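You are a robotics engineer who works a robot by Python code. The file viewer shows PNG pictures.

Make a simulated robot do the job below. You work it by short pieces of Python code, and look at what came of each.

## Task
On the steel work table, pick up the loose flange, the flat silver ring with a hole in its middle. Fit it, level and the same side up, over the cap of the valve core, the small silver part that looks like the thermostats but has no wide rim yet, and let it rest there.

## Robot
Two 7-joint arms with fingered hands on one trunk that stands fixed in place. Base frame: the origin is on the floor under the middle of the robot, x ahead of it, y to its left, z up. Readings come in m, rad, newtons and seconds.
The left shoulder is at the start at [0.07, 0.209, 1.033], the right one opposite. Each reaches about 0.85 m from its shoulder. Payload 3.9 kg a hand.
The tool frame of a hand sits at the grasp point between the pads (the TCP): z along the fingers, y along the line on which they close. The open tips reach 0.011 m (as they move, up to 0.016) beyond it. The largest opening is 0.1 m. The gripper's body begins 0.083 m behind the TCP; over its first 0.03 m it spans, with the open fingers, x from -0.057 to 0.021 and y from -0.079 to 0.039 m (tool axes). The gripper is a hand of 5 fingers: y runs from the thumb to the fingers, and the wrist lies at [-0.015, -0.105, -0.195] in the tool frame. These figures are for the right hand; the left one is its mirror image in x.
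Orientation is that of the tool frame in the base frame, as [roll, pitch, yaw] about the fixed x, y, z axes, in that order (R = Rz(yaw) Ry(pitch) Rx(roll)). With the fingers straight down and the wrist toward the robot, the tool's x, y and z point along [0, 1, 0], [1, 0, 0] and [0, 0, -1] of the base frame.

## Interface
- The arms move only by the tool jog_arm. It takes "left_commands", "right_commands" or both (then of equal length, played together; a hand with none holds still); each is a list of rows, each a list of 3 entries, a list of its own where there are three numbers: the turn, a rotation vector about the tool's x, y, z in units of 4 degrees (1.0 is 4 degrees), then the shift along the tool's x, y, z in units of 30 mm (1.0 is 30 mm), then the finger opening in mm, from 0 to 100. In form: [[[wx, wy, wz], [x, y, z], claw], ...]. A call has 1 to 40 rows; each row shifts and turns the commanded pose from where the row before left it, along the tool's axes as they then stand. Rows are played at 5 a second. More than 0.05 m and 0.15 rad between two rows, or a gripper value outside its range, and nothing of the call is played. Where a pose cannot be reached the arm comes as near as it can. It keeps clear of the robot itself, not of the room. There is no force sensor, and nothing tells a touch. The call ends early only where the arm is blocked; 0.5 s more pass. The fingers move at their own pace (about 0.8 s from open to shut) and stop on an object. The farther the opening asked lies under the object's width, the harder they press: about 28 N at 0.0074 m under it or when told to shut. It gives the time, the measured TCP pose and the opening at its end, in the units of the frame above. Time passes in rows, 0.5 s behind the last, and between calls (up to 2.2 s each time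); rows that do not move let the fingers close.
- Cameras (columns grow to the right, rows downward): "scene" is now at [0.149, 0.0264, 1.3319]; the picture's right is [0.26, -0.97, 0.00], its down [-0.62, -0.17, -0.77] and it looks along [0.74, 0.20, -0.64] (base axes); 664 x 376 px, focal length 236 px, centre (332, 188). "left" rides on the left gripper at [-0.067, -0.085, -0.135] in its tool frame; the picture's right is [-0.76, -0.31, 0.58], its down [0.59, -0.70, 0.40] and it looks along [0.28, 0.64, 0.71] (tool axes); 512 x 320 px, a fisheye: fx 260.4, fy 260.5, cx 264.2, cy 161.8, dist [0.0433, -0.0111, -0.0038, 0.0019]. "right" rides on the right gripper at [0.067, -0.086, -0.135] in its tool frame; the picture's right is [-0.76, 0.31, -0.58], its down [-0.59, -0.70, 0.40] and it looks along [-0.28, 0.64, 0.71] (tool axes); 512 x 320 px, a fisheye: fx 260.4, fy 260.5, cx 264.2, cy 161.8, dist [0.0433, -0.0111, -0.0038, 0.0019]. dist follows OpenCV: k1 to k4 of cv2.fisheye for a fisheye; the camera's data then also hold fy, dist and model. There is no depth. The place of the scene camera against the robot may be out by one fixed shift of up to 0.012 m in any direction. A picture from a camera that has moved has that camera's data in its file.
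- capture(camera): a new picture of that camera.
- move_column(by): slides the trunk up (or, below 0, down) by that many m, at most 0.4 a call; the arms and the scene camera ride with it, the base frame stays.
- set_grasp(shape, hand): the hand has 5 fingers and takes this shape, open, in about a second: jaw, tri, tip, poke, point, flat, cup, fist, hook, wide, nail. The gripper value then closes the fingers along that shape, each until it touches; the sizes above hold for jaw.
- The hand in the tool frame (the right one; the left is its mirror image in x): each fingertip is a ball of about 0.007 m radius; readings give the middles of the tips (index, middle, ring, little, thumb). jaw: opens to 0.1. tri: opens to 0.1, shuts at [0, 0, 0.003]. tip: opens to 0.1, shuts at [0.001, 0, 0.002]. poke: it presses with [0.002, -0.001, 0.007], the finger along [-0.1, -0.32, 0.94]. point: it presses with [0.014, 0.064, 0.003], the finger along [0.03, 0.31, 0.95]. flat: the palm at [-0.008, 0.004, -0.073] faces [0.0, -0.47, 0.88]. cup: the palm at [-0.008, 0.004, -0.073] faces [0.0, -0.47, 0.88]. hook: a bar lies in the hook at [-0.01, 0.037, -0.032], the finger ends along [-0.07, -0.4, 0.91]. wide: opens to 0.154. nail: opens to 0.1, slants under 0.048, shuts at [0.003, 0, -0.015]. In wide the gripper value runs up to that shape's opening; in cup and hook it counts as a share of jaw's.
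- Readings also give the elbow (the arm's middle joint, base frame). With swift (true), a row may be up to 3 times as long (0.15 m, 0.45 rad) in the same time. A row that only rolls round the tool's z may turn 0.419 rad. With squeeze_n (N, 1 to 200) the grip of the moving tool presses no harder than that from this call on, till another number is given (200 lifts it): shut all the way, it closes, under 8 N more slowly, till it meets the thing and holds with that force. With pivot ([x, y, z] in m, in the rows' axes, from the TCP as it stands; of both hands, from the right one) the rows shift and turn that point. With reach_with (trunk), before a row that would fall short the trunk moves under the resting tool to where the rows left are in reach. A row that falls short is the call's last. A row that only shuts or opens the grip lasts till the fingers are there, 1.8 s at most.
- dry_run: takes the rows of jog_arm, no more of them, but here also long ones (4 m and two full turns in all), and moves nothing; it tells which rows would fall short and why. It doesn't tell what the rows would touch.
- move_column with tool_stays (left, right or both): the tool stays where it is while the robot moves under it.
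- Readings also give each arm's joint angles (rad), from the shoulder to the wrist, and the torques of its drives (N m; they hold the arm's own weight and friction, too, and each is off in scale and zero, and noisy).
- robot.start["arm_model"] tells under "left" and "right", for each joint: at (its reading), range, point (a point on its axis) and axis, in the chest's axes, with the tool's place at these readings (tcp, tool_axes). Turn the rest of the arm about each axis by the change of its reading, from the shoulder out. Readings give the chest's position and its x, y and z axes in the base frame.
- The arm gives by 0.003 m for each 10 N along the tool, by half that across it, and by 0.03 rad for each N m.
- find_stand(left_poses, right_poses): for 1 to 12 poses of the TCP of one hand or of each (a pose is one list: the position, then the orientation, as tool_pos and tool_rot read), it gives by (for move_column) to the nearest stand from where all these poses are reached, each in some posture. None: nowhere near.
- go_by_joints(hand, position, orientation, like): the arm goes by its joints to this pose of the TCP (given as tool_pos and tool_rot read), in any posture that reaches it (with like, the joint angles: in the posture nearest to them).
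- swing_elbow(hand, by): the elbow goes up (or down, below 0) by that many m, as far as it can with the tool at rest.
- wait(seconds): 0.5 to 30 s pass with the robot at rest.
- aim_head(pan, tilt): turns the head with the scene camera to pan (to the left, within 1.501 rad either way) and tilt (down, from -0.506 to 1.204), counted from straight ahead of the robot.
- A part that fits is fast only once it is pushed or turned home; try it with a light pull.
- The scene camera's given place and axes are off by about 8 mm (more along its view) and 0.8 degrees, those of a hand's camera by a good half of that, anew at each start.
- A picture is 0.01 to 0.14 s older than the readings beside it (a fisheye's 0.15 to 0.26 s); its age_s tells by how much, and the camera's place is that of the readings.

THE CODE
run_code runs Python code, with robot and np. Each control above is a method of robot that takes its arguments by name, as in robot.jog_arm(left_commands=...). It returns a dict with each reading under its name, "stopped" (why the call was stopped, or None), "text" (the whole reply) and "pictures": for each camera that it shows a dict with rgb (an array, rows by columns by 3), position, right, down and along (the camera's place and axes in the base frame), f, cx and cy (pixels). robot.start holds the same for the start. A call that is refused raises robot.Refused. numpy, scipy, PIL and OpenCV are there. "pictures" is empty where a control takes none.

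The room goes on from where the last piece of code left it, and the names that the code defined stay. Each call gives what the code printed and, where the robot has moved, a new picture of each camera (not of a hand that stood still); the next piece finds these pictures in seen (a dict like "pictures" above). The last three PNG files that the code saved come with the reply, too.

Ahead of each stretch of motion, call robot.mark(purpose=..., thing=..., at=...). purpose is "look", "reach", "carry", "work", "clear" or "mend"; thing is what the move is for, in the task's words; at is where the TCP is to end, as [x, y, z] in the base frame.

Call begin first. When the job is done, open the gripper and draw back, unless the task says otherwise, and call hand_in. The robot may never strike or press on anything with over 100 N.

Request:
begin()

```text
The code runs in /workdir/runs/start0.
time: 0.0
left_tool_pos: [0.4536, 0.3453, 1.1755]
left_tool_rot: [-3.14, 0.0, 1.781]
left_finger_gap: 0.1002
left_shape: jaw
left_fingertips: [[-0.006, 0.0546, 0.0002], [0.0104, 0.0564, 0.0032], [0.0284, 0.0584, 0.0002], [0.0428, 0.054, -0.0206], [-0.0001, -0.0584, 0.0029]]
left_joint angles: [2.96, 1.166, 0.955, 1.714, -0.7, -2.072, 1.326]
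left_joint torques: [7.73, -9.68, 5.83, -3.04, -0.46, 0.16, 0.04]
left_elbow: [0.1107, 0.4659, 1.1626]
right_tool_pos: [0.597, -0.1719, 1.2076]
right_tool_rot: [-3.141, 0.0, 1.782]
right_finger_gap: 0.0999
right_shape: jaw
right_fingertips: [[0.0056, 0.0555, 0.0007], [-0.011, 0.0567, 0.0043], [-0.0275, 0.057, 0.0], [-0.0428, 0.0528, -0.0205], [-0.0001, -0.0575, 0.0032]]
right_joint angles: [2.854, 0.171, 0.26, 1.098, 0.183, -1.361, 0.321]
right_joint torques: [13.12, -1.12, 2.15, -7.02, 0.0, 0.62, -0.08]
right_elbow: [0.1798, -0.2518, 1.3006]
trunk travel left (down, up): [-0.675, 0.165]
chest position: [-0.0006, -0.0002, 1.0336]
chest axes: [[1.0, 0.0, 0.0], [0.0, 1.0, 0.0], [0.0, 0.0, 1.0]]
head pan, tilt: [0.26, 0.695]
at 0 s; pictures: scene, right, left
```

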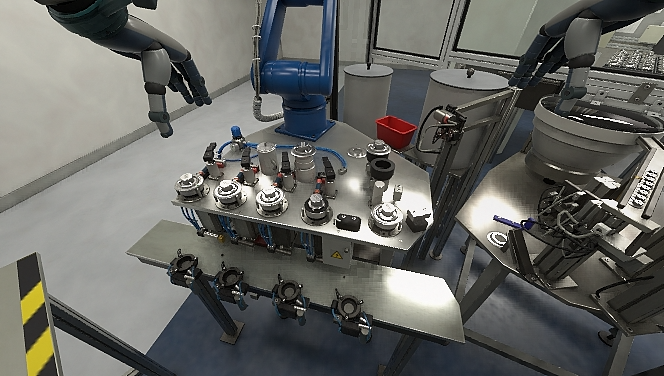

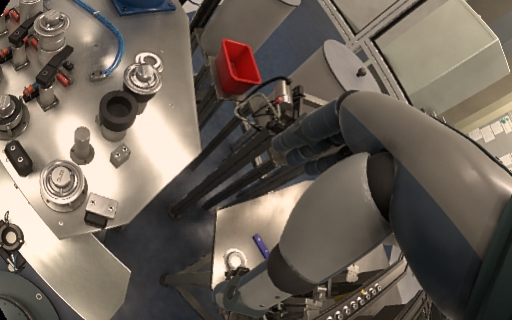

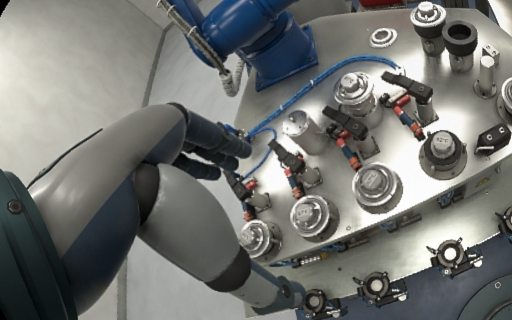

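```python
from PIL import Image
import cv2
print(robot.start.keys())
P=robot.start['pictures']
for k,v in P.items():
    print(k,{a:(b if a!='rgb' else b.shape) for a,b in v.items()})
def crop(p,x0,y0,x1,y1,s,name):
    im=Image.fromarray(p['rgb'][y0:y1,x0:x1]).resize(((x1-x0)*s,(y1-y0)*s),Image.BICUBIC); im.save(name)
crop(P['scene'],160,100,450,260,4,'a.png')
crop(P['right'],0,0,220,240,4,'b.png')
crop(P['left'],220,0,512,260,4,'c.png')
print(robot.start['arm_model'])
```

```text
dict_keys(['stopped', 'text', 'time', 'left_tool_pos', 'left_tool_rot', 'left_finger_gap', 'left_shape', 'left_fingertips', 'left_joint angles', 'left_joint torques', 'left_elbow', 'right_tool_pos', 'right_tool_rot', 'right_finger_gap', 'right_shape', 'right_fingertips', 'right_joint angles', 'right_joint torques', 'right_elbow', 'trunk travel left (down, up)', 'chest position', 'chest axes', 'head pan, tilt', 'pictures', 'arm_model'])
scene {'position': array([0.149 , 0.0264, 1.3319]), 'right': array([ 0.2578, -0.9662,  0.    ]), 'down': array([-0.6185, -0.165 , -0.7682]), 'along': array([ 0.7423,  0.1981, -0.6402]), 'f': 236.1, 'cx': 332.0, 'cy': 188.0, 'age_s': 0.031, 'rgb': (376, 664, 3)}
right {'position': array([ 0.4987, -0.1262,  1.3429]), 'right': array([ 0.4598, -0.6756,  0.5764]), 'down': array([-0.5651, -0.7232, -0.3969]), 'along': array([ 0.685 , -0.1432, -0.7143]), 'f': 260.4, 'cx': 264.2, 'cy': 161.8, 'fy': 260.5, 'dist': array([ 0.0433, -0.0111, -0.0038,  0.0019]), 'model': 'fisheye', 'age_s': 0.202, 'rgb': (320, 512, 3)}
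left {'position': array([0.3852, 0.2612, 1.3104]), 'right': array([-0.1409, -0.8047, -0.5767]), 'down': array([-0.8106,  0.4283, -0.3995]), 'along': array([ 0.5685,  0.4112, -0.7125]), 'f': 260.4, 'cx': 264.2, 'cy': 161.8, 'fy': 260.5, 'dist': array([ 0.0433, -0.0111, -0.0038,  0.0019]), 'model': 'fisheye', 'age_s': 0.224, 'rgb': (320, 512, 3)}
{'left': {'at': [2.96008, 1.16588, 0.9547, 1.71304, -0.69953, -2.07101, 1.3268], 'range': [[-1.15192, 2.96706], [-0.40143, 2.56563], [-2.56563, 2.56563], [0.03491, 2.51327], [-2.86234, 2.86234], [-2.86234, 2.86234], [-3.00197, 3.00197]], 'point': [[0.07, 0.1395, 0.0], [0.07, 0.2087, 0.0], [0.0761, 0.2882, 0.0335], [0.1114, 0.464, 0.1304], [0.1904, 0.4413, 0.2061], [0.3477, 0.3386, 0.3372], [0.3801, 0.3455, 0.2933]], 'axis': [[0.0, -1.0, 0.0], [-0.9836, 0.0, 0.1806], [-0.0711, -0.9192, -0.3874], [0.7068, 0.2276, -0.6698], [-0.6867, 0.4486, -0.5721], [-0.9066, -0.4083, -0.1062], [-0.5884, -0.1261, 0.7986]], 'slides': [False, False, False, False, False, False, False], 'tcp': [0.4537, 0.3459, 0.1422], 'tool_axes': [[-0.2097, 0.9778, 0.0], [0.9778, 0.2097, 0.0], [0.0, 0.0, -1.0]]}, 'right': {'at': [2.85449, 0.17174, 0.26005, 1.09799, 0.18396, -1.36083, 0.32166], 'range': [[-1.15192, 2.96706], [-0.40143, 2.56563], [-2.56563, 2.56563], [0.03491, 2.51327], [-2.86234, 2.86234], [-2.86234, 2.86234], [-3.00197, 3.00197]], 'point': [[0.07, -0.1395, 0.0], [0.07, -0.2088, 0.0], [0.0941, -0.2235, 0.0817], [0.1782, -0.2505, 0.2654], [0.2768, -0.2425, 0.3177], [0.4974, -0.2087, 0.369], [0.5298, -0.2017, 0.3251]], 'axis': [[0.0, -1.0, 0.0], [0.9591, 0.0, -0.2832], [0.279, -0.1709, 0.945], [-0.1998, 0.9522, 0.2312], [0.9633, 0.1477, 0.2242], [0.6803, -0.6944, -0.2346], [0.5885, 0.1261, -0.7986]], 'slides': [False, False, False, False, False, False,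 False], 'tcp': [0.5972, -0.172, 0.1741], 'tool_axes': [[-0.2096, 0.9778, -0.0001], [0.9778, 0.2096, 0.0001], [0.0001, -0.0001, -1.0]]}}
at 0 s; pictures: a.png, b.png, c.png
```

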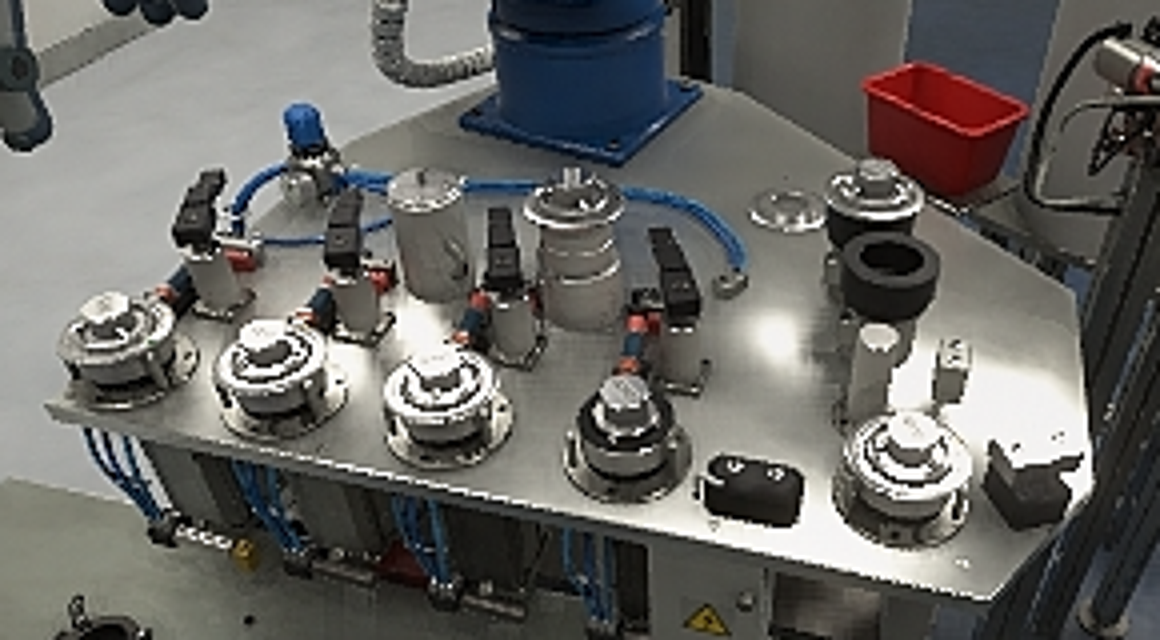

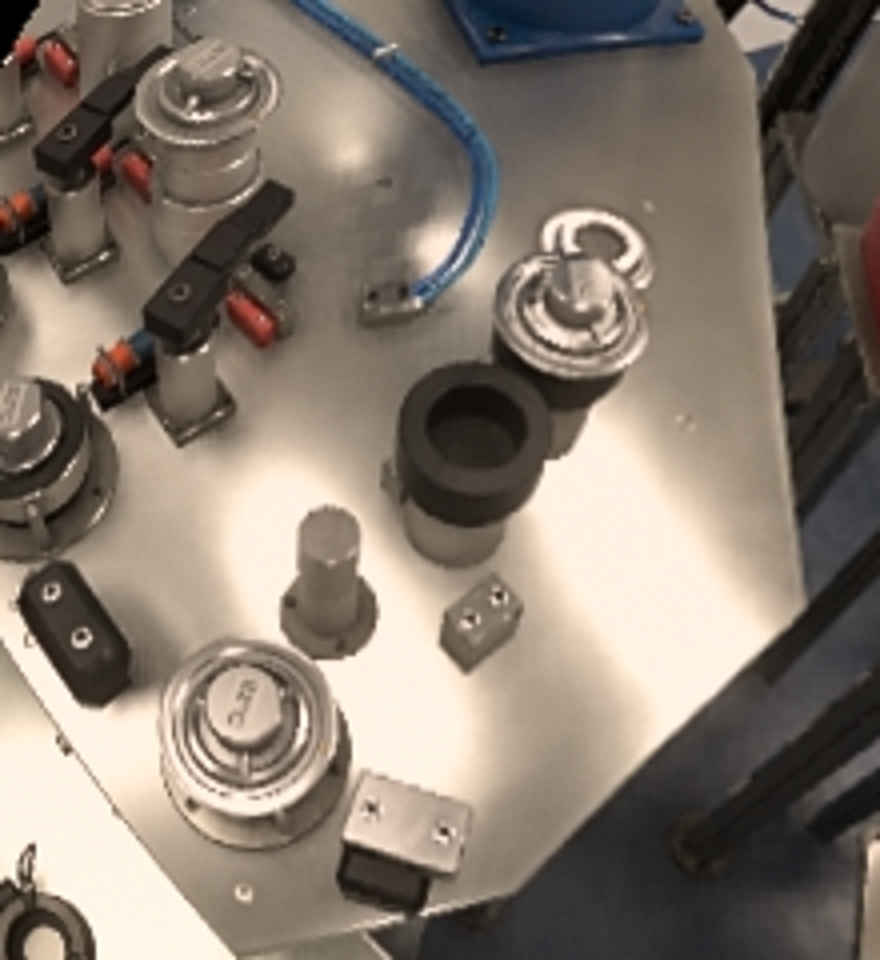

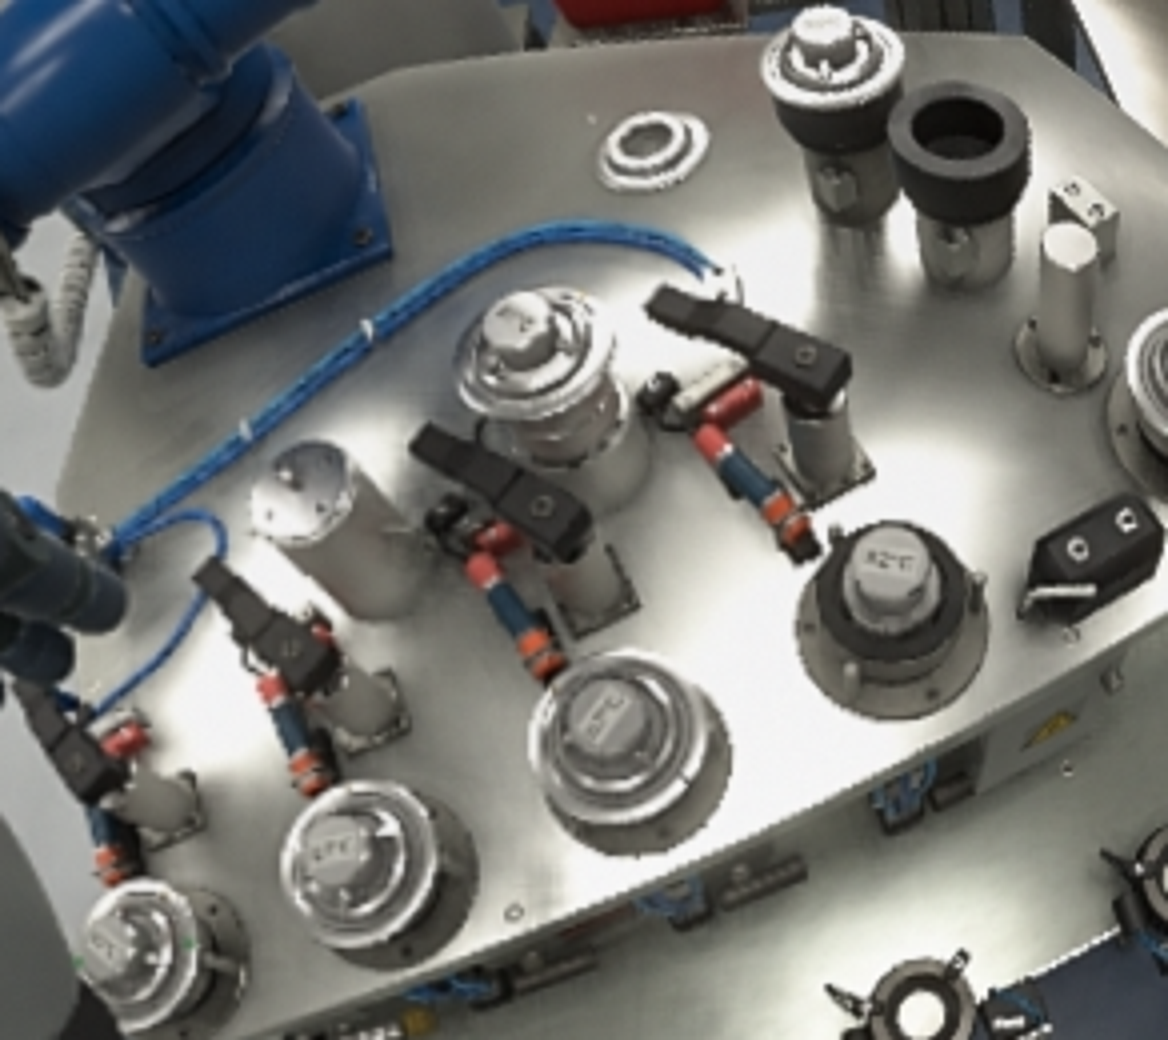

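```python
from scipy.spatial.transform import Rotation as Rot
from scipy.optimize import least_squares
def ray(p,u,v):
    if p.get('model')=='fisheye':
        x=(u-p['cx'])/p['f']; y=(v-p['cy'])/p['fy']
        td=np.hypot(x,y); t=td; k=p['dist']
        for i in range(20):
            t=td/(1+k[0]*t**2+k[1]*t**4+k[2]*t**6+k[3]*t**8)
        s=np.sin(t)/max(td,1e-9)
        d=x*s*p['right']+y*s*p['down']+np.cos(t)*p['along']
    else:
        d=(u-p['cx'])/p['f']*p['right']+(v-p['cy'])/p['f']*p['down']+p['along']
    return d/np.linalg.norm(d)
def proj(p,X):
    X=np.atleast_2d(X)-p['position']
    x=X@p['right'];y=X@p['down'];z=X@p['along']
    if p.get('model')=='fisheye':
        r=np.hypot(x,y);t=np.arctan2(r,z);k=p['dist']
        td=t*(1+k[0]*t**2+k[1]*t**4+k[2]*t**6+k[3]*t**8)
        return np.c_[p['cx']+p['f']*td*x/r,p['cy']+p['fy']*td*y/r]
    return np.c_[p['cx']+p['f']*x/z,p['cy']+p['f']*y/z]
def tri(obs):
    A=np.zeros((3,3));b=np.zeros(3)
    for p,u,v in obs:
        d=ray(p,u,v);M=np.eye(3)-np.outer(d,d);A+=M;b+=M@p['position']
    X=np.linalg.solve(A,b)
    return X,[np.round(proj(p,X)[0]-[u,v],1) for p,u,v in obs]
def onz(p,u,v,z):
    d=ray(p,u,v);return p['position']+d*(z-p['position'][2])/d[2]
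def S(x,y):return (P['scene'],160+x/4-.5,100+y/4-.5)
def R_(x,y):return (P['right'],x/4-.5,y/4-.5)
def L_(x,y):return (P['left'],220+x/4-.5,y/4-.5)
np.set_printoptions(precision=4,suppress=True)
print('flange',tri([S(786,207),R_(598,243),L_(650,143)]))
print('core cap',tri([S(625,391),R_(10,405),L_(890,560)]))
print('therm back cap',tri([S(876,168),R_(582,280),L_(825,22)]))
print('black ring',tri([S(891,257),R_(475,420),L_(958,122)]))
print('pin top',tri([S(878,336),R_(329,533),L_(1069,245)]))
print('mid therm',tri([S(572,176),R_(209,60),L_(517,320)]))
print('black screw1',tri([S(735,467),R_(52,591),L_(1078,548)]))
print('black screw2',tri([S(777,472),R_(82,637),L_(1127,519)]))
print('blue base corner',tri([S(620,160),R_(483,62),L_(390,258)]))
print('table screw',tri([R_(649,206),L_(592,119)]))
print('clamp screw',tri([R_(179,290),L_(806,354)]))
crop(P['left'],360,15,410,60,16,'a.png')
crop(P['left'],410,120,480,190,12,'b.png')
crop(P['right'],115,40,175,105,14,'c.png')
```

```text
flange (array([0.8671, 0.1345, 0.9063]), [array([-1. , -1.8]), array([0.4, 2.3]), array([0.6, 0.9])])
core cap (array([0.549 , 0.1757, 0.955 ]), [array([-0.9, -2. ]), array([1.6, 1.2]), array([1.5, 2.7])])
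therm back cap (array([0.7629, 0.0595, 1.0078]), [array([-2. , -1.5]), array([1.4, 2.3]), array([1.6, 0.5])])
black ring (array([0.6968, 0.0387, 0.98  ]), [array([-2.1, -2. ]), array([1.9, 2.6]), array([1.8, 1.4])])
pin top (array([0.6243, 0.0372, 0.9674]), [array([-2. , -1.8]), array([2.1, 2.1]), array([1.8, 1.5])])
mid therm (array([0.6848, 0.2558, 1.0136]), [array([-1., -1.]), array([0.8, 0.8]), array([1.3, 0.7])])
black screw1 (array([0.5276, 0.1033, 0.9321]), [array([-1.3, -2.5]), array([2. , 1.9]), array([1.6, 3.1])])
black screw2 (array([0.528 , 0.0789, 0.933 ]), [array([-1.5, -2.2]), array([2.1, 1.6]), array([1.8, 2.6])])
blue base corner (array([0.897 , 0.2992, 0.9082]), [array([-1.5, -0.3]), array([0.4, 1.1]), array([ 0.8, -1. ])])
table screw (array([0.9193, 0.1506, 0.9056]), [array([-0.2,  0.3]), array([-0.3, -0.3])])
clamp screw (array([0.6277, 0.1656, 0.9847]), [array([ 0.4, -0.6]), array([0.5, 0.5])])
at 0 s; pictures: a.png, b.png, c.png
```

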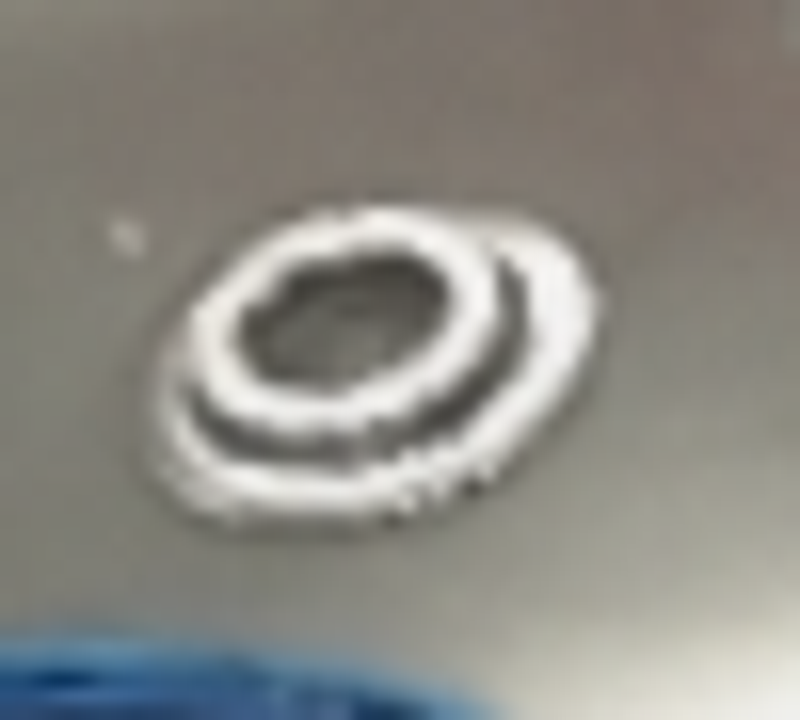

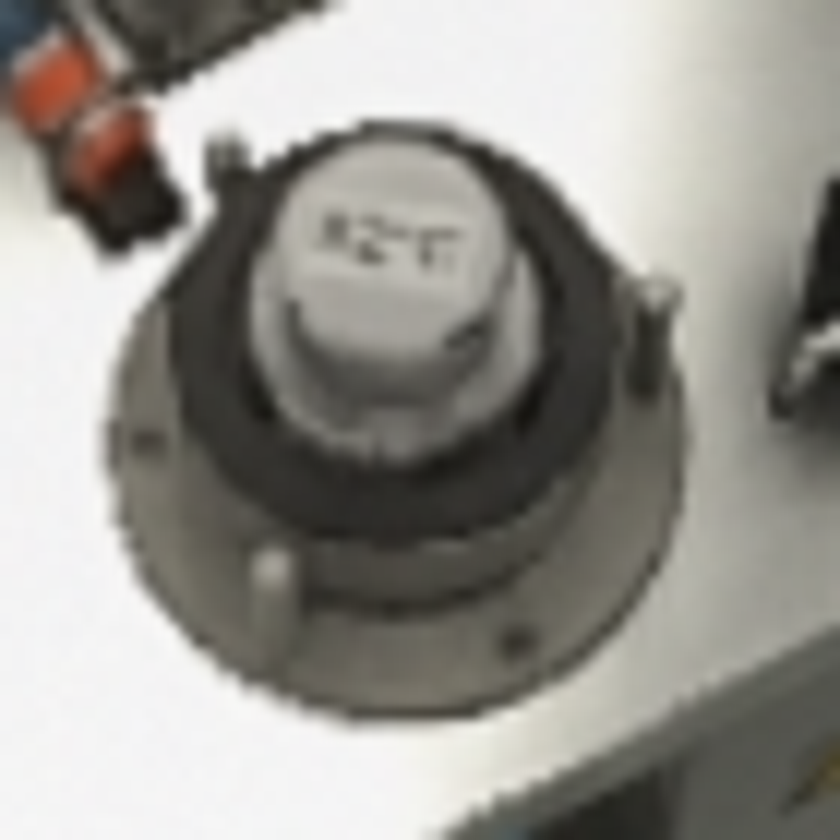

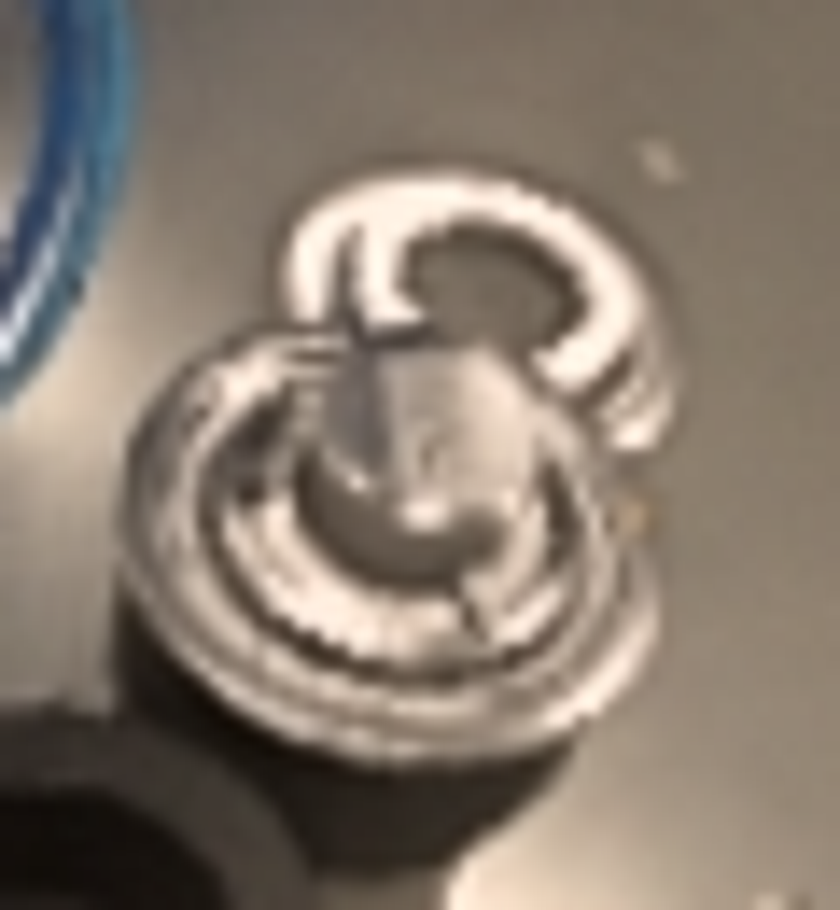

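```python
AM=robot.start['arm_model']
def fk(side,q,full=False):
    m=AM[side];T=np.eye(4);pts=[]
    for i in range(7):
        a=np.array(m['axis'][i]);a=a/np.linalg.norm(a);p=np.array(m['point'][i])
        pts.append(T[:3,:3]@p+T[:3,3])
        Rm=Rot.from_rotvec(a*(q[i]-m['at'][i])).as_matrix()
        Ti=np.eye(4);Ti[:3,:3]=Rm;Ti[:3,3]=p-Rm@p
        T=T@Ti
    pos=T[:3,:3]@np.array(m['tcp'])+T[:3,3];Rm=T[:3,:3]@np.array(m['tool_axes']).T
    return (pos,Rm,np.array(pts)) if full else (pos,Rm)
for q4 in [0.035,0.1,0.2,0.3,0.4,0.5,0.6,0.8]:
    q=list(AM['left']['at']);q[3]=q4
    p,Rm,pts=fk('left',q,True);print(q4,np.linalg.norm(pts[5]-pts[1]),Rm.T@(pts[5]-p))
R0=np.array([[0,1,0],[1,0,0],[0,0,-1.]]).T
def mkR(yaw,tx,ty):
    return Rot.from_euler('z',yaw,degrees=True).as_matrix()@R0@Rot.from_euler('x',tx,degrees=True).as_matrix()@Rot.from_euler('y',ty,degrees=True).as_matrix()
def rpy(Rm):return list(Rot.from_matrix(Rm).as_euler('xyz'))
F=np.array([0.867,0.134,0.912])
for tx in [0,-10,-15,-20,-25,-30]:
    Rm=mkR(-5,tx,0)
    try:
        r=robot.find_stand(left_poses=[list(F)+rpy(Rm)]);print(tx,Rm[:,2],r['text'])
    except Exception as e:print(e)
```

```text
0.035 0.6258864472060203 [ 0.0151 -0.1052 -0.195 ]
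0.1 0.6271339740371813 [ 0.0151 -0.1052 -0.195 ]
0.2 0.6277673914413935 [ 0.0151 -0.1052 -0.195 ]
0.3 0.6268410801811003 [ 0.0151 -0.1052 -0.195 ]
0.4 0.6243573971902806 [ 0.0151 -0.1052 -0.195 ]
0.5 0.6203226632518456 [ 0.0151 -0.1052 -0.195 ]
0.6 0.6147471503380026 [ 0.0151 -0.1052 -0.195 ]
0.8 0.5990345018581087 [ 0.0151 -0.1052 -0.195 ]
0 [ 0.  0. -1.] by: None
-10 [ 0.173  -0.0151 -0.9848] by: None
-15 [ 0.2578 -0.0226 -0.9659] by: None
-20 [ 0.3407 -0.0298 -0.9397] by: None
-25 [ 0.421  -0.0368 -0.9063] by: None
-30 [ 0.4981 -0.0436 -0.866 ] by: None
at 0 s; pictures: scene
```

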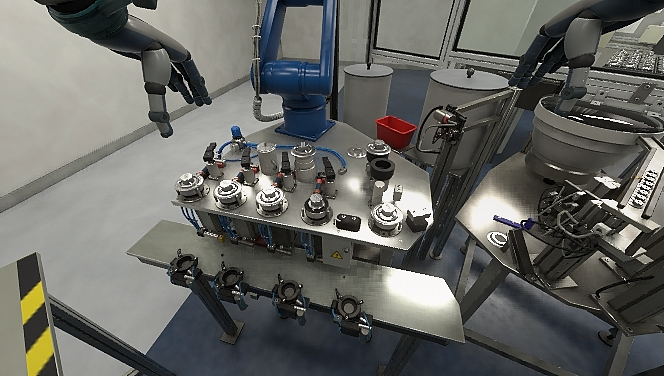

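```python
sh=np.array([0.07,0.2087,1.0336])
def wr(p,Rm):return np.array(p)+Rm@np.array([0.015,-0.105,-0.195])
for x in [0.76,0.78,0.80,0.82,0.84,0.867]:
  for tx in [0,-10,-20,-30,-40,-50]:
    Rm=mkR(-5,tx,0);p=[x,0.134,0.912]
    r=robot.find_stand(left_poses=[p+rpy(Rm)]);w=wr(p,Rm)-sh
    print(x,tx,r['text'],round(np.hypot(*w[:2]),3),round(w[2],3))
```

```text
0.76 0 by: 0.0 0.589 0.073
0.76 -10 by: 0.0 0.557 0.052
0.76 -20 by: 0.0 0.529 0.026
0.76 -30 by: 0.0 0.505 -0.005
0.76 -40 by: 0.0 0.488 -0.04
0.76 -50 by: 0.0 0.477 -0.077
0.78 0 by: None 0.609 0.073
0.78 -10 by: 0.0 0.577 0.052
0.78 -20 by: 0.0 0.548 0.026
0.78 -30 by: 0.0 0.525 -0.005
0.78 -40 by: 0.0 0.508 -0.04
0.78 -50 by: 0.0 0.497 -0.077
0.8 0 by: None 0.629 0.073
0.8 -10 by: None 0.596 0.052
0.8 -20 by: 0.0 0.568 0.026
0.8 -30 by: 0.0 0.545 -0.005
0.8 -40 by: 0.0 0.528 -0.04
0.8 -50 by: 0.0 0.517 -0.077
0.82 0 by: None 0.649 0.073
0.82 -10 by: None 0.616 0.052
0.82 -20 by: 0.0 0.588 0.026
0.82 -30 by: 0.0 0.565 -0.005
0.82 -40 by: 0.0 0.548 -0.04
0.82 -50 by: 0.0 0.537 -0.077
0.84 0 by: None 0.669 0.073
0.84 -10 by: None 0.636 0.052
0.84 -20 by: None 0.608 0.026
0.84 -30 by: 0.0 0.585 -0.005
0.84 -40 by: 0.0 0.568 -0.04
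0.84 -50 by: 0.0 0.557 -0.077
0.867 0 by: None 0.696 0.073
0.867 -10 by: None 0.663 0.052
0.867 -20 by: None 0.635 0.026
0.867 -30 by: None 0.612 -0.005
0.867 -40 by: 0.0 0.595 -0.04
0.867 -50 by: 0.0 0.584 -0.077
at 0 s; pictures: scene
```

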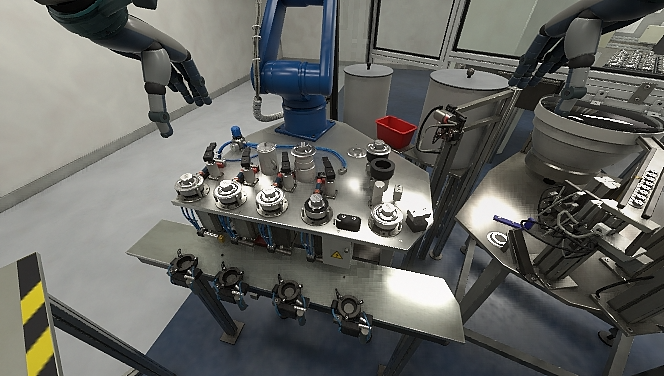

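```python
def pose_of(r,side='left'):
    return np.array(r[side+'_tool_pos']),Rot.from_euler('xyz',r[side+'_tool_rot']).as_matrix()
def rows_between(p0,Ra,p1,Rb,g0,g1,n):
    rows=[];rv=Rot.from_matrix(Ra.T@Rb).as_rotvec();Rc=Ra.copy()
    for i in range(n):
        dp=Rc.T@((p1-p0)/n)
        rows.append([list(np.degrees(rv/n)/4),list(dp/0.03),float(g0+(g1-g0)*(i+1)/n)])
        Rc=Rc@Rot.from_rotvec(rv/n).as_matrix()
    return rows
p0,Ra=pose_of(robot.start)
for x in [0.76,0.77,0.78,0.79,0.80]:
    Rm=mkR(-5,0,0);p=np.array([x,0.134,0.912])
    r=robot.dry_run(left_commands=rows_between(p0,Ra,p,Rm,100,100,12));w=wr(p,Rm)-sh
    print(x,np.linalg.norm(w).round(3),r['text'])
for tx in [-20,-25,-30,-35]:
    Rm=mkR(-5,tx,0);p=F
    r=robot.dry_run(left_commands=rows_between(p0,Ra,p,Rm,100,100,14));w=wr(p,Rm)-sh
    print(tx,np.linalg.norm(w).round(3),r['text'])
```

```text
0.76 0.593 every row is in reach
left fingertips at the last pose, as now bent (base frame): [[0.815, 0.124, 0.913], [0.818, 0.141, 0.909], [0.821, 0.158, 0.913], [0.818, 0.173, 0.934], [0.703, 0.14, 0.91]]
0.77 0.603 every row is in reach
left fingertips at the last pose, as now bent (base frame): [[0.825, 0.124, 0.913], [0.829, 0.141, 0.909], [0.831, 0.158, 0.913], [0.828, 0.173, 0.934], [0.713, 0.14, 0.91]]
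0.78 0.613 every row is in reach
left fingertips at the last pose, as now bent (base frame): [[0.835, 0.124, 0.913], [0.839, 0.141, 0.909], [0.841, 0.158, 0.913], [0.838, 0.173, 0.934], [0.723, 0.14, 0.91]]
0.79 0.623 every row is in reach
left fingertips at the last pose, as now bent (base frame): [[0.845, 0.124, 0.913], [0.849, 0.141, 0.909], [0.851, 0.158, 0.913], [0.848, 0.173, 0.934], [0.733, 0.14, 0.91]]
0.8 0.633 left hand would fall short: row 12 (row 12: the arm is stretched; short by 0.007 m and 0.0 rad; the last pose is in reach with the trunk moved by 0.05 m; with reach_with the robot looks for a place from which the rows are in reach)
left fingertips at the last pose, as now bent (base frame): [[0.855, 0.124, 0.913], [0.859, 0.141, 0.909], [0.861, 0.158, 0.913], [0.858, 0.173, 0.934], [0.743, 0.14, 0.91]]
-20 0.636 left hand would fall short: row 14 (row 14: the arm is stretched; short by 0.01 m and 0.017 rad; no clear posture reaches the last pose from here; with reach_with the robot looks for a place from which the rows are in reach)
left fingertips at the last pose, as now bent (base frame): [[0.918, 0.125, 0.931], [0.923, 0.141, 0.928], [0.924, 0.158, 0.932], [0.915, 0.174, 0.951], [0.814, 0.14, 0.89]]
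-25 0.623 every row is in reach
left fingertips at the last pose, as now bent (base frame): [[0.917, 0.125, 0.936], [0.922, 0.141, 0.933], [0.923, 0.158, 0.937], [0.911, 0.174, 0.955], [0.817, 0.14, 0.885]]
-30 0.612 every row is in reach
left fingertips at the last pose, as now bent (base frame): [[0.915, 0.125, 0.94], [0.92, 0.142, 0.938], [0.92, 0.159, 0.942], [0.908, 0.175, 0.958], [0.819, 0.139, 0.881]]
-35 0.603 every row is in reach
left fingertips at the last pose, as now bent (base frame): [[0.912, 0.125, 0.944], [0.917, 0.142, 0.942], [0.917, 0.159, 0.946], [0.903, 0.175, 0.961], [0.822, 0.139, 0.877]]
at 0 s; pictures: scene
```

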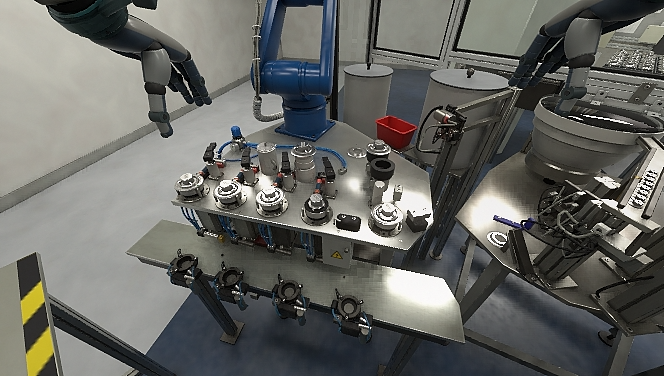

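```python
# average several stills for less grain
AV={}
for c in ['scene','left','right']:
    ims=[robot.capture(camera=c)['pictures'][c] for i in range(6)]
    AV[c]=dict(ims[0]);AV[c]['rgb']=np.mean([i['rgb'] for i in ims],0).astype(np.uint8)
    print(c,ims[0]['position'],ims[0]['along'])
def ortho(p,z,x0,x1,y0,y1,res):
    xs=np.arange(x1,x0,-res);ys=np.arange(y1,y0,-res)
    X,Y=np.meshgrid(xs,ys,indexing='ij')
    uv=proj(p,np.c_[X.ravel(),Y.ravel(),np.full(X.size,z)]).reshape(*X.shape,2).astype(np.float32)
    return cv2.remap(p['rgb'],uv[...,0],uv[...,1],cv2.INTER_CUBIC)
def grid(im,x1,y1,res,step=0.05):
    im=im.copy()
    for x in np.arange(np.floor(x1/step)*step,x1-im.shape[0]*res,-step):
        r=int(round((x1-x)/res));cv2.line(im,(0,r),(im.shape[1],r),(0,255,0),1);cv2.putText(im,'%.3f'%x,(2,r-2),0,0.4,(255,255,0))
    for y in np.arange(np.floor(y1/step)*step,y1-im.shape[1]*res,-step):
        c=int(round((y1-y)/res));cv2.line(im,(c,0),(c,im.shape[0]),(0,255,0),1);cv2.putText(im,'%.3f'%y,(c+2,12),0,0.4,(255,255,0))
    return im
for c,n in zip(['left','right','scene'],'abc'):
    Image.fromarray(grid(ortho(AV[c],0.902,0.46,1.02,-0.08,0.42,0.0005),1.02,0.42,0.0005)).save(n+'.png')
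```

```text
scene [0.149  0.0264 1.3319] [ 0.7423  0.1981 -0.6402]
left [0.3852 0.2612 1.3104] [ 0.5685  0.4112 -0.7125]
right [ 0.4987 -0.1262  1.3429] [ 0.685  -0.1432 -0.7143]
at 0 s; pictures: a.png, b.png, c.png
```

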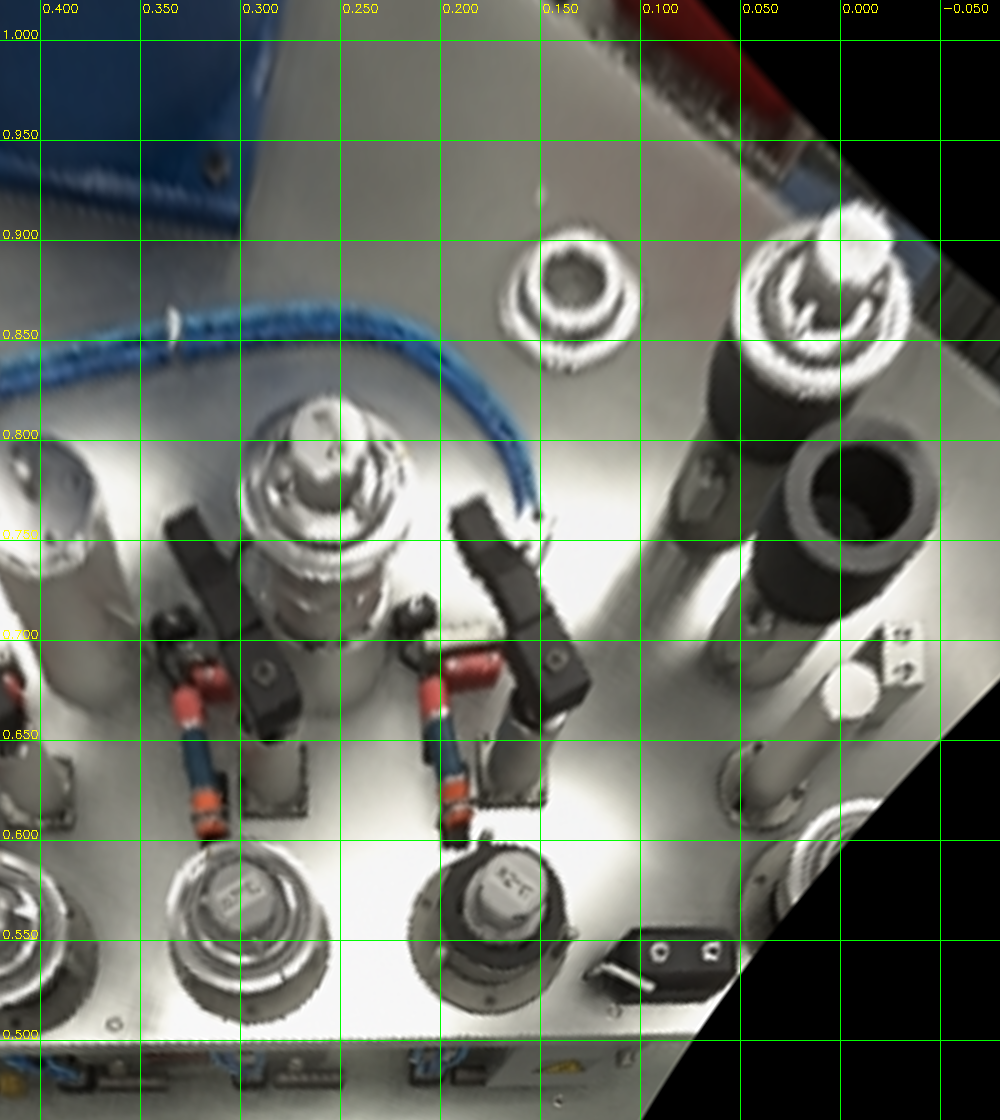

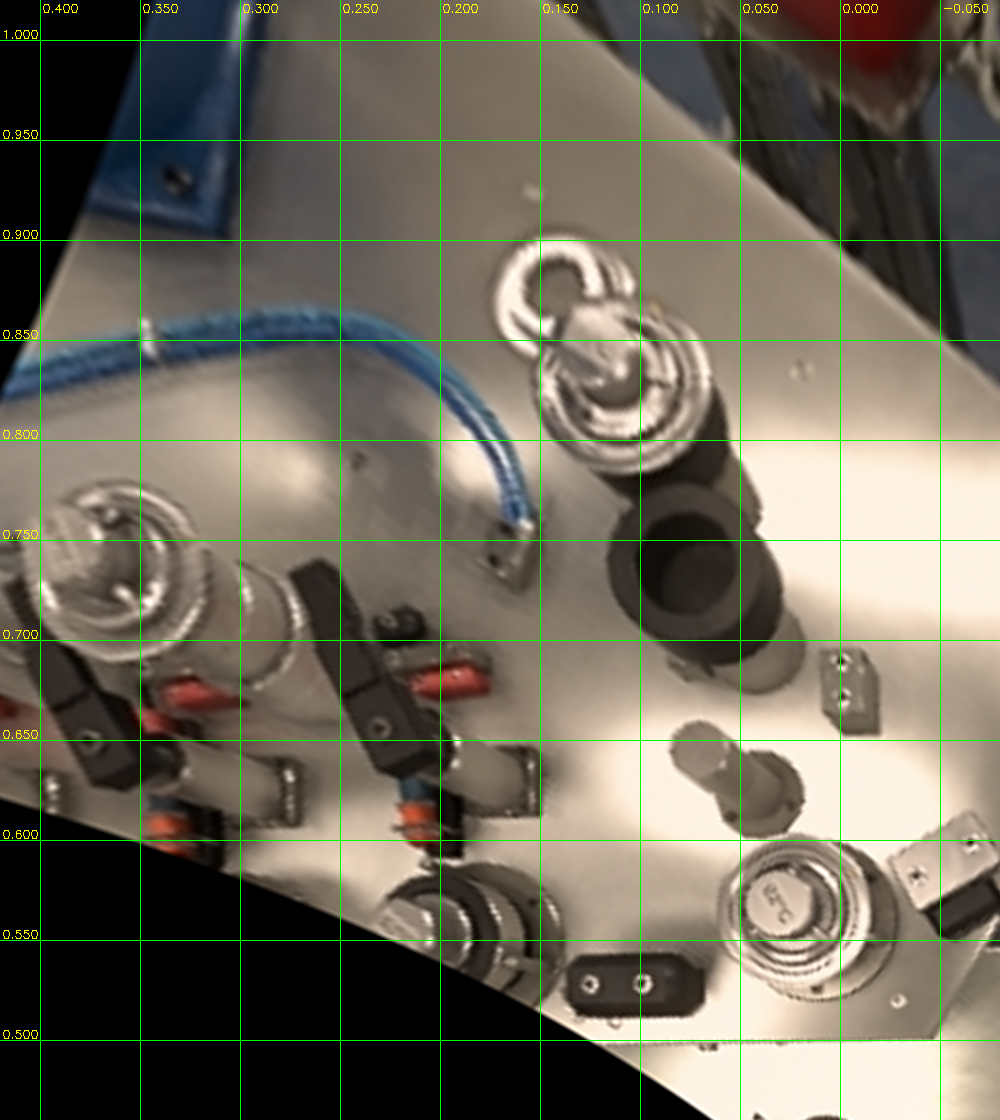

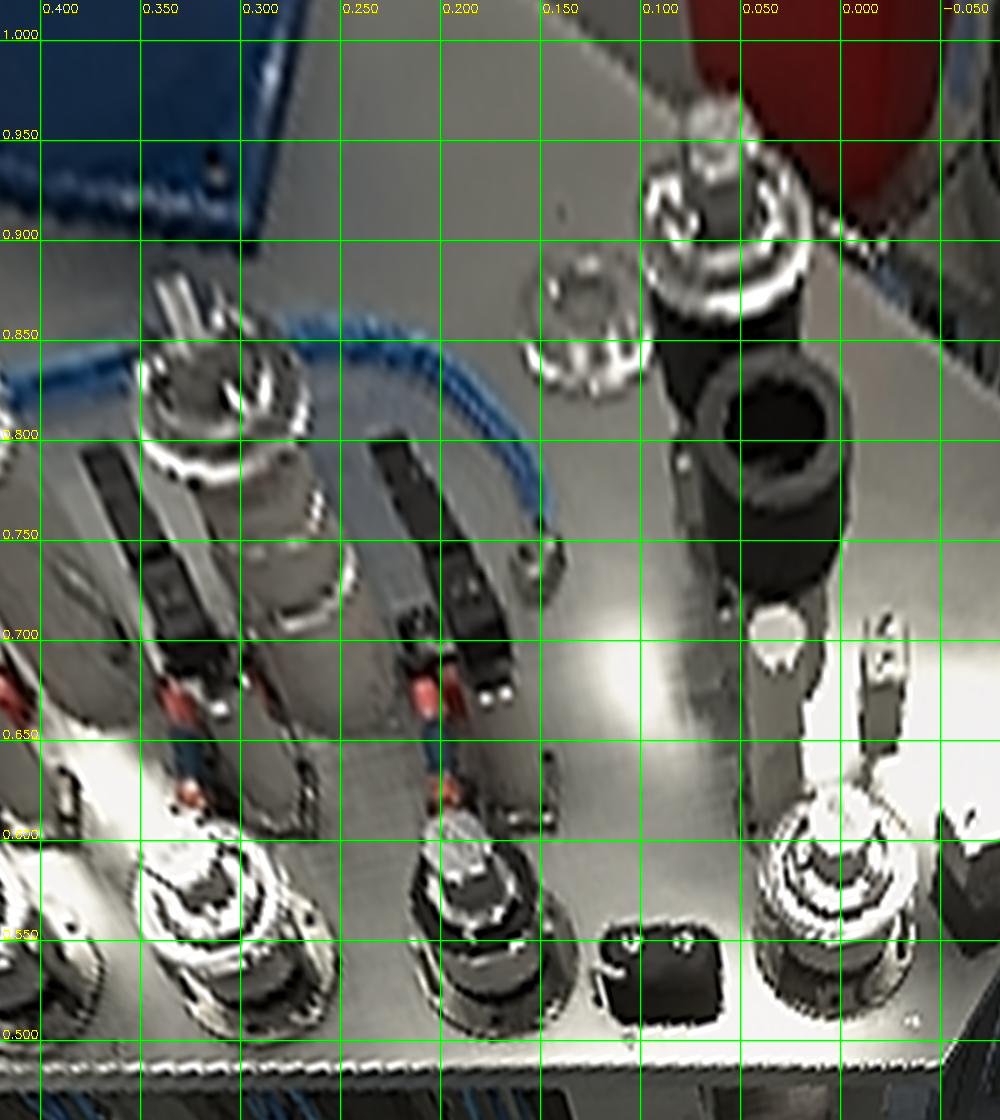

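```python
robot.mark(purpose='reach',thing='flange',at=[0.869,0.135,0.912])
r=robot.set_grasp(shape='tip',hand='left');print(r['text']);last=r
pl=robot.capture(camera='left')['pictures']['left'];ps=robot.capture(camera='scene')['pictures']['scene']
crop(ps,20,0,260,150,4,'a.png');crop(pl,0,60,330,320,3,'b.png')
```

```text
time: 0.9
left_tool_pos: [0.4535, 0.3453, 1.1755]
left_tool_rot: [-3.14, 0.0, 1.781]
left_finger_gap: 0.1002
left_shape: tip
left_fingertips: [[-0.0005, 0.0539, -0.0006], [0.0092, -0.01, -0.0308], [0.0235, -0.0143, -0.0338], [0.035, -0.0134, -0.0414], [-0.0001, -0.0584, 0.0029]]
left_joint angles: [2.96, 1.166, 0.955, 1.714, -0.7, -2.072, 1.326]
left_joint torques: [7.83, -10.0, 5.83, -3.03, -0.42, 0.16, 0.03]
left_elbow: [0.1107, 0.4659, 1.1626]
right_tool_pos: [0.597, -0.1719, 1.2076]
right_tool_rot: [-3.141, 0.0, 1.782]
right_finger_gap: 0.0999
right_shape: jaw
right_fingertips: [[0.0056, 0.0555, 0.0007], [-0.011, 0.0567, 0.0043], [-0.0275, 0.057, 0.0], [-0.0428, 0.0528, -0.0205], [-0.0001, -0.0575, 0.0032]]
right_joint angles: [2.854, 0.171, 0.26, 1.098, 0.183, -1.361, 0.321]
right_joint torques: [13.08, -0.98, 2.29, -7.02, 0.0, 0.63, -0.1]
right_elbow: [0.1798, -0.2518, 1.3006]
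trunk travel left (down, up): [-0.675, 0.165]
chest position: [-0.0006, -0.0002, 1.0336]
chest axes: [[1.0, 0.0, 0.0], [0.0, 1.0, 0.0], [0.0, 0.0, 1.0]]
head pan, tilt: [0.26, 0.695]
at 1 s; pictures: scene, a.png, b.png
```

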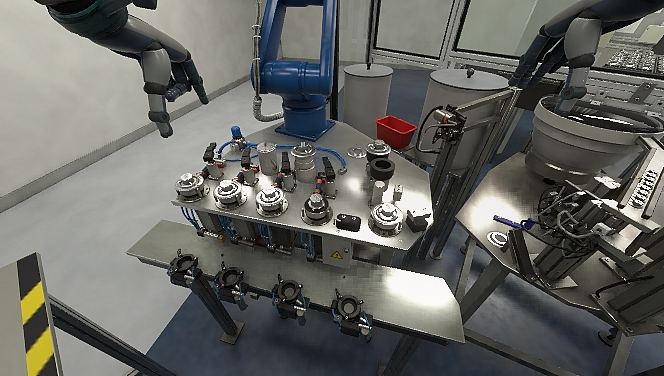

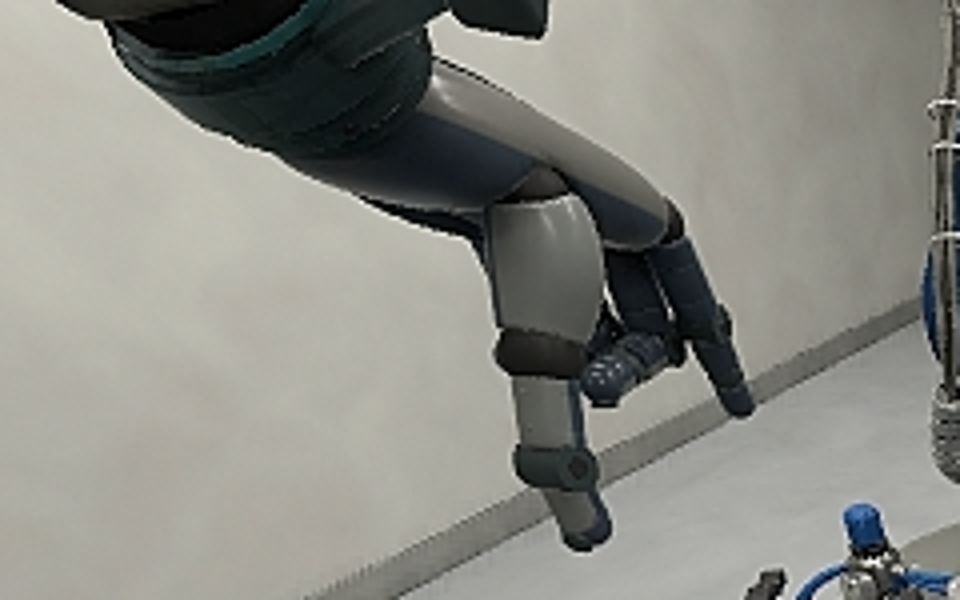

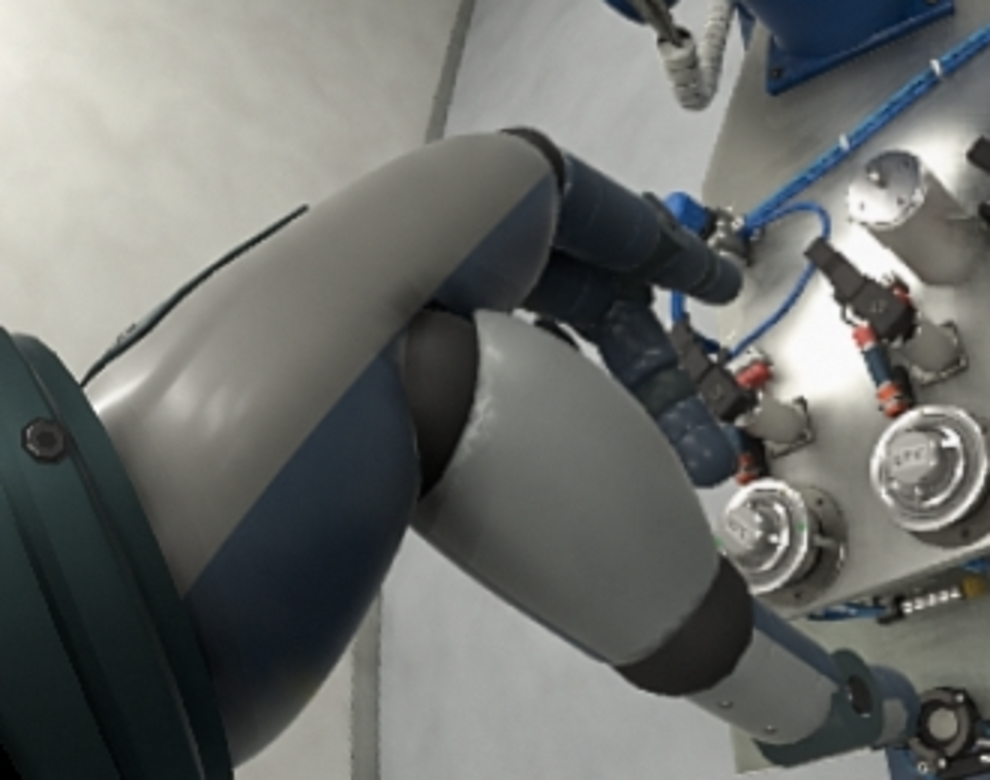

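```python
p0,Ra=pose_of(last)
def tool2base(v,p=None,Rm=None):
    return (p0 if p is None else p)+np.array(v)@(Ra if Rm is None else Rm).T
tips=np.array(last['left_fingertips'])
print('scene',(proj(ps,tool2base(tips))+.5-[20,0])*4)
print('left',(proj(pl,tool2base(tips))+.5-[0,60])*3)
def onplane(p,u,v,xt):
    o=Ra.T@(p['position']-p0);d=Ra.T@ray(p,u,v);return o+d*(xt-o[0])/d[0]
for n,(u,v),xt in [('idx tip',(737,402),-0.0005),('idx pip',(712,325),-0.004),('idx mcp',(672,222),-0.006),('mid pip',(660,345),0.011),('mid tip',(602,380),0.009),('thumb tip',(587,530),0),('thumb ip',(555,465),0),('thumb mcp',(545,350),0)]:
    print(n,onplane(ps,20+u/4-.5,v/4-.5,xt))
def SS(u,v):return (ps,20+u/4-.5,v/4-.5)
def LL(u,v):return (pl,u/3-.5,60+v/3-.5)
for n,a,b in [('idx tip',SS(737,402),LL(718,280)),('mid tip',SS(602,380),LL(708,455)),('mid pip',SS(660,345),LL(630,325)),('idx pip',SS(712,325),LL(665,240)),('thumb ip',SS(555,465),LL(820,705))]:
    X,e=tri([a,b]);print(n,Ra.T@(X-p0),e)
crop(ps,130,40,230,140,10,'a.png');crop(pl,150,100,280,240,7,'b.png')
```

```text
scene [[753.3575 412.5983]
 [626.5175 393.4225]
 [580.1182 388.6521]
 [542.5738 366.6985]
 [616.3375 532.4366]]
left [[733.3347 291.7849]
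 [681.5192 490.4797]
 [623.9516 541.7319]
 [555.5025 556.1498]
 [900.714  714.8573]]
idx tip [-0.0005  0.044  -0.0088]
idx pip [-0.004   0.0394 -0.0423]
idx mcp [-0.006   0.033  -0.0814]
mid pip [ 0.011   0.0235 -0.0388]
mid tip [ 0.009  -0.0203 -0.0392]
thumb tip [ 0.     -0.071  -0.0043]
thumb ip [ 0.     -0.0712 -0.0281]
thumb mcp [-0.     -0.0525 -0.0595]
idx tip [ 0.0013  0.0522 -0.007 ] [array([ 1.5, -0.6]), array([-1.2,  3.4])]
mid tip [ 0.0028 -0.0161 -0.0384] [array([ 5.9, -0.3]), array([-7.5, 12.2])]
mid pip [ 0.0079  0.0243 -0.0391] [array([ 2. , -0.3]), array([-2.2,  4.3])]
idx pip [-0.0116  0.0299 -0.0456] [array([ 1. , -0.4]), array([-0.9,  2.7])]
thumb ip [ 0.0056 -0.0577 -0.0216] [array([4.2, 0.5]), array([-6. ,  7.1])]
at 1 s; pictures: a.png, b.png
```

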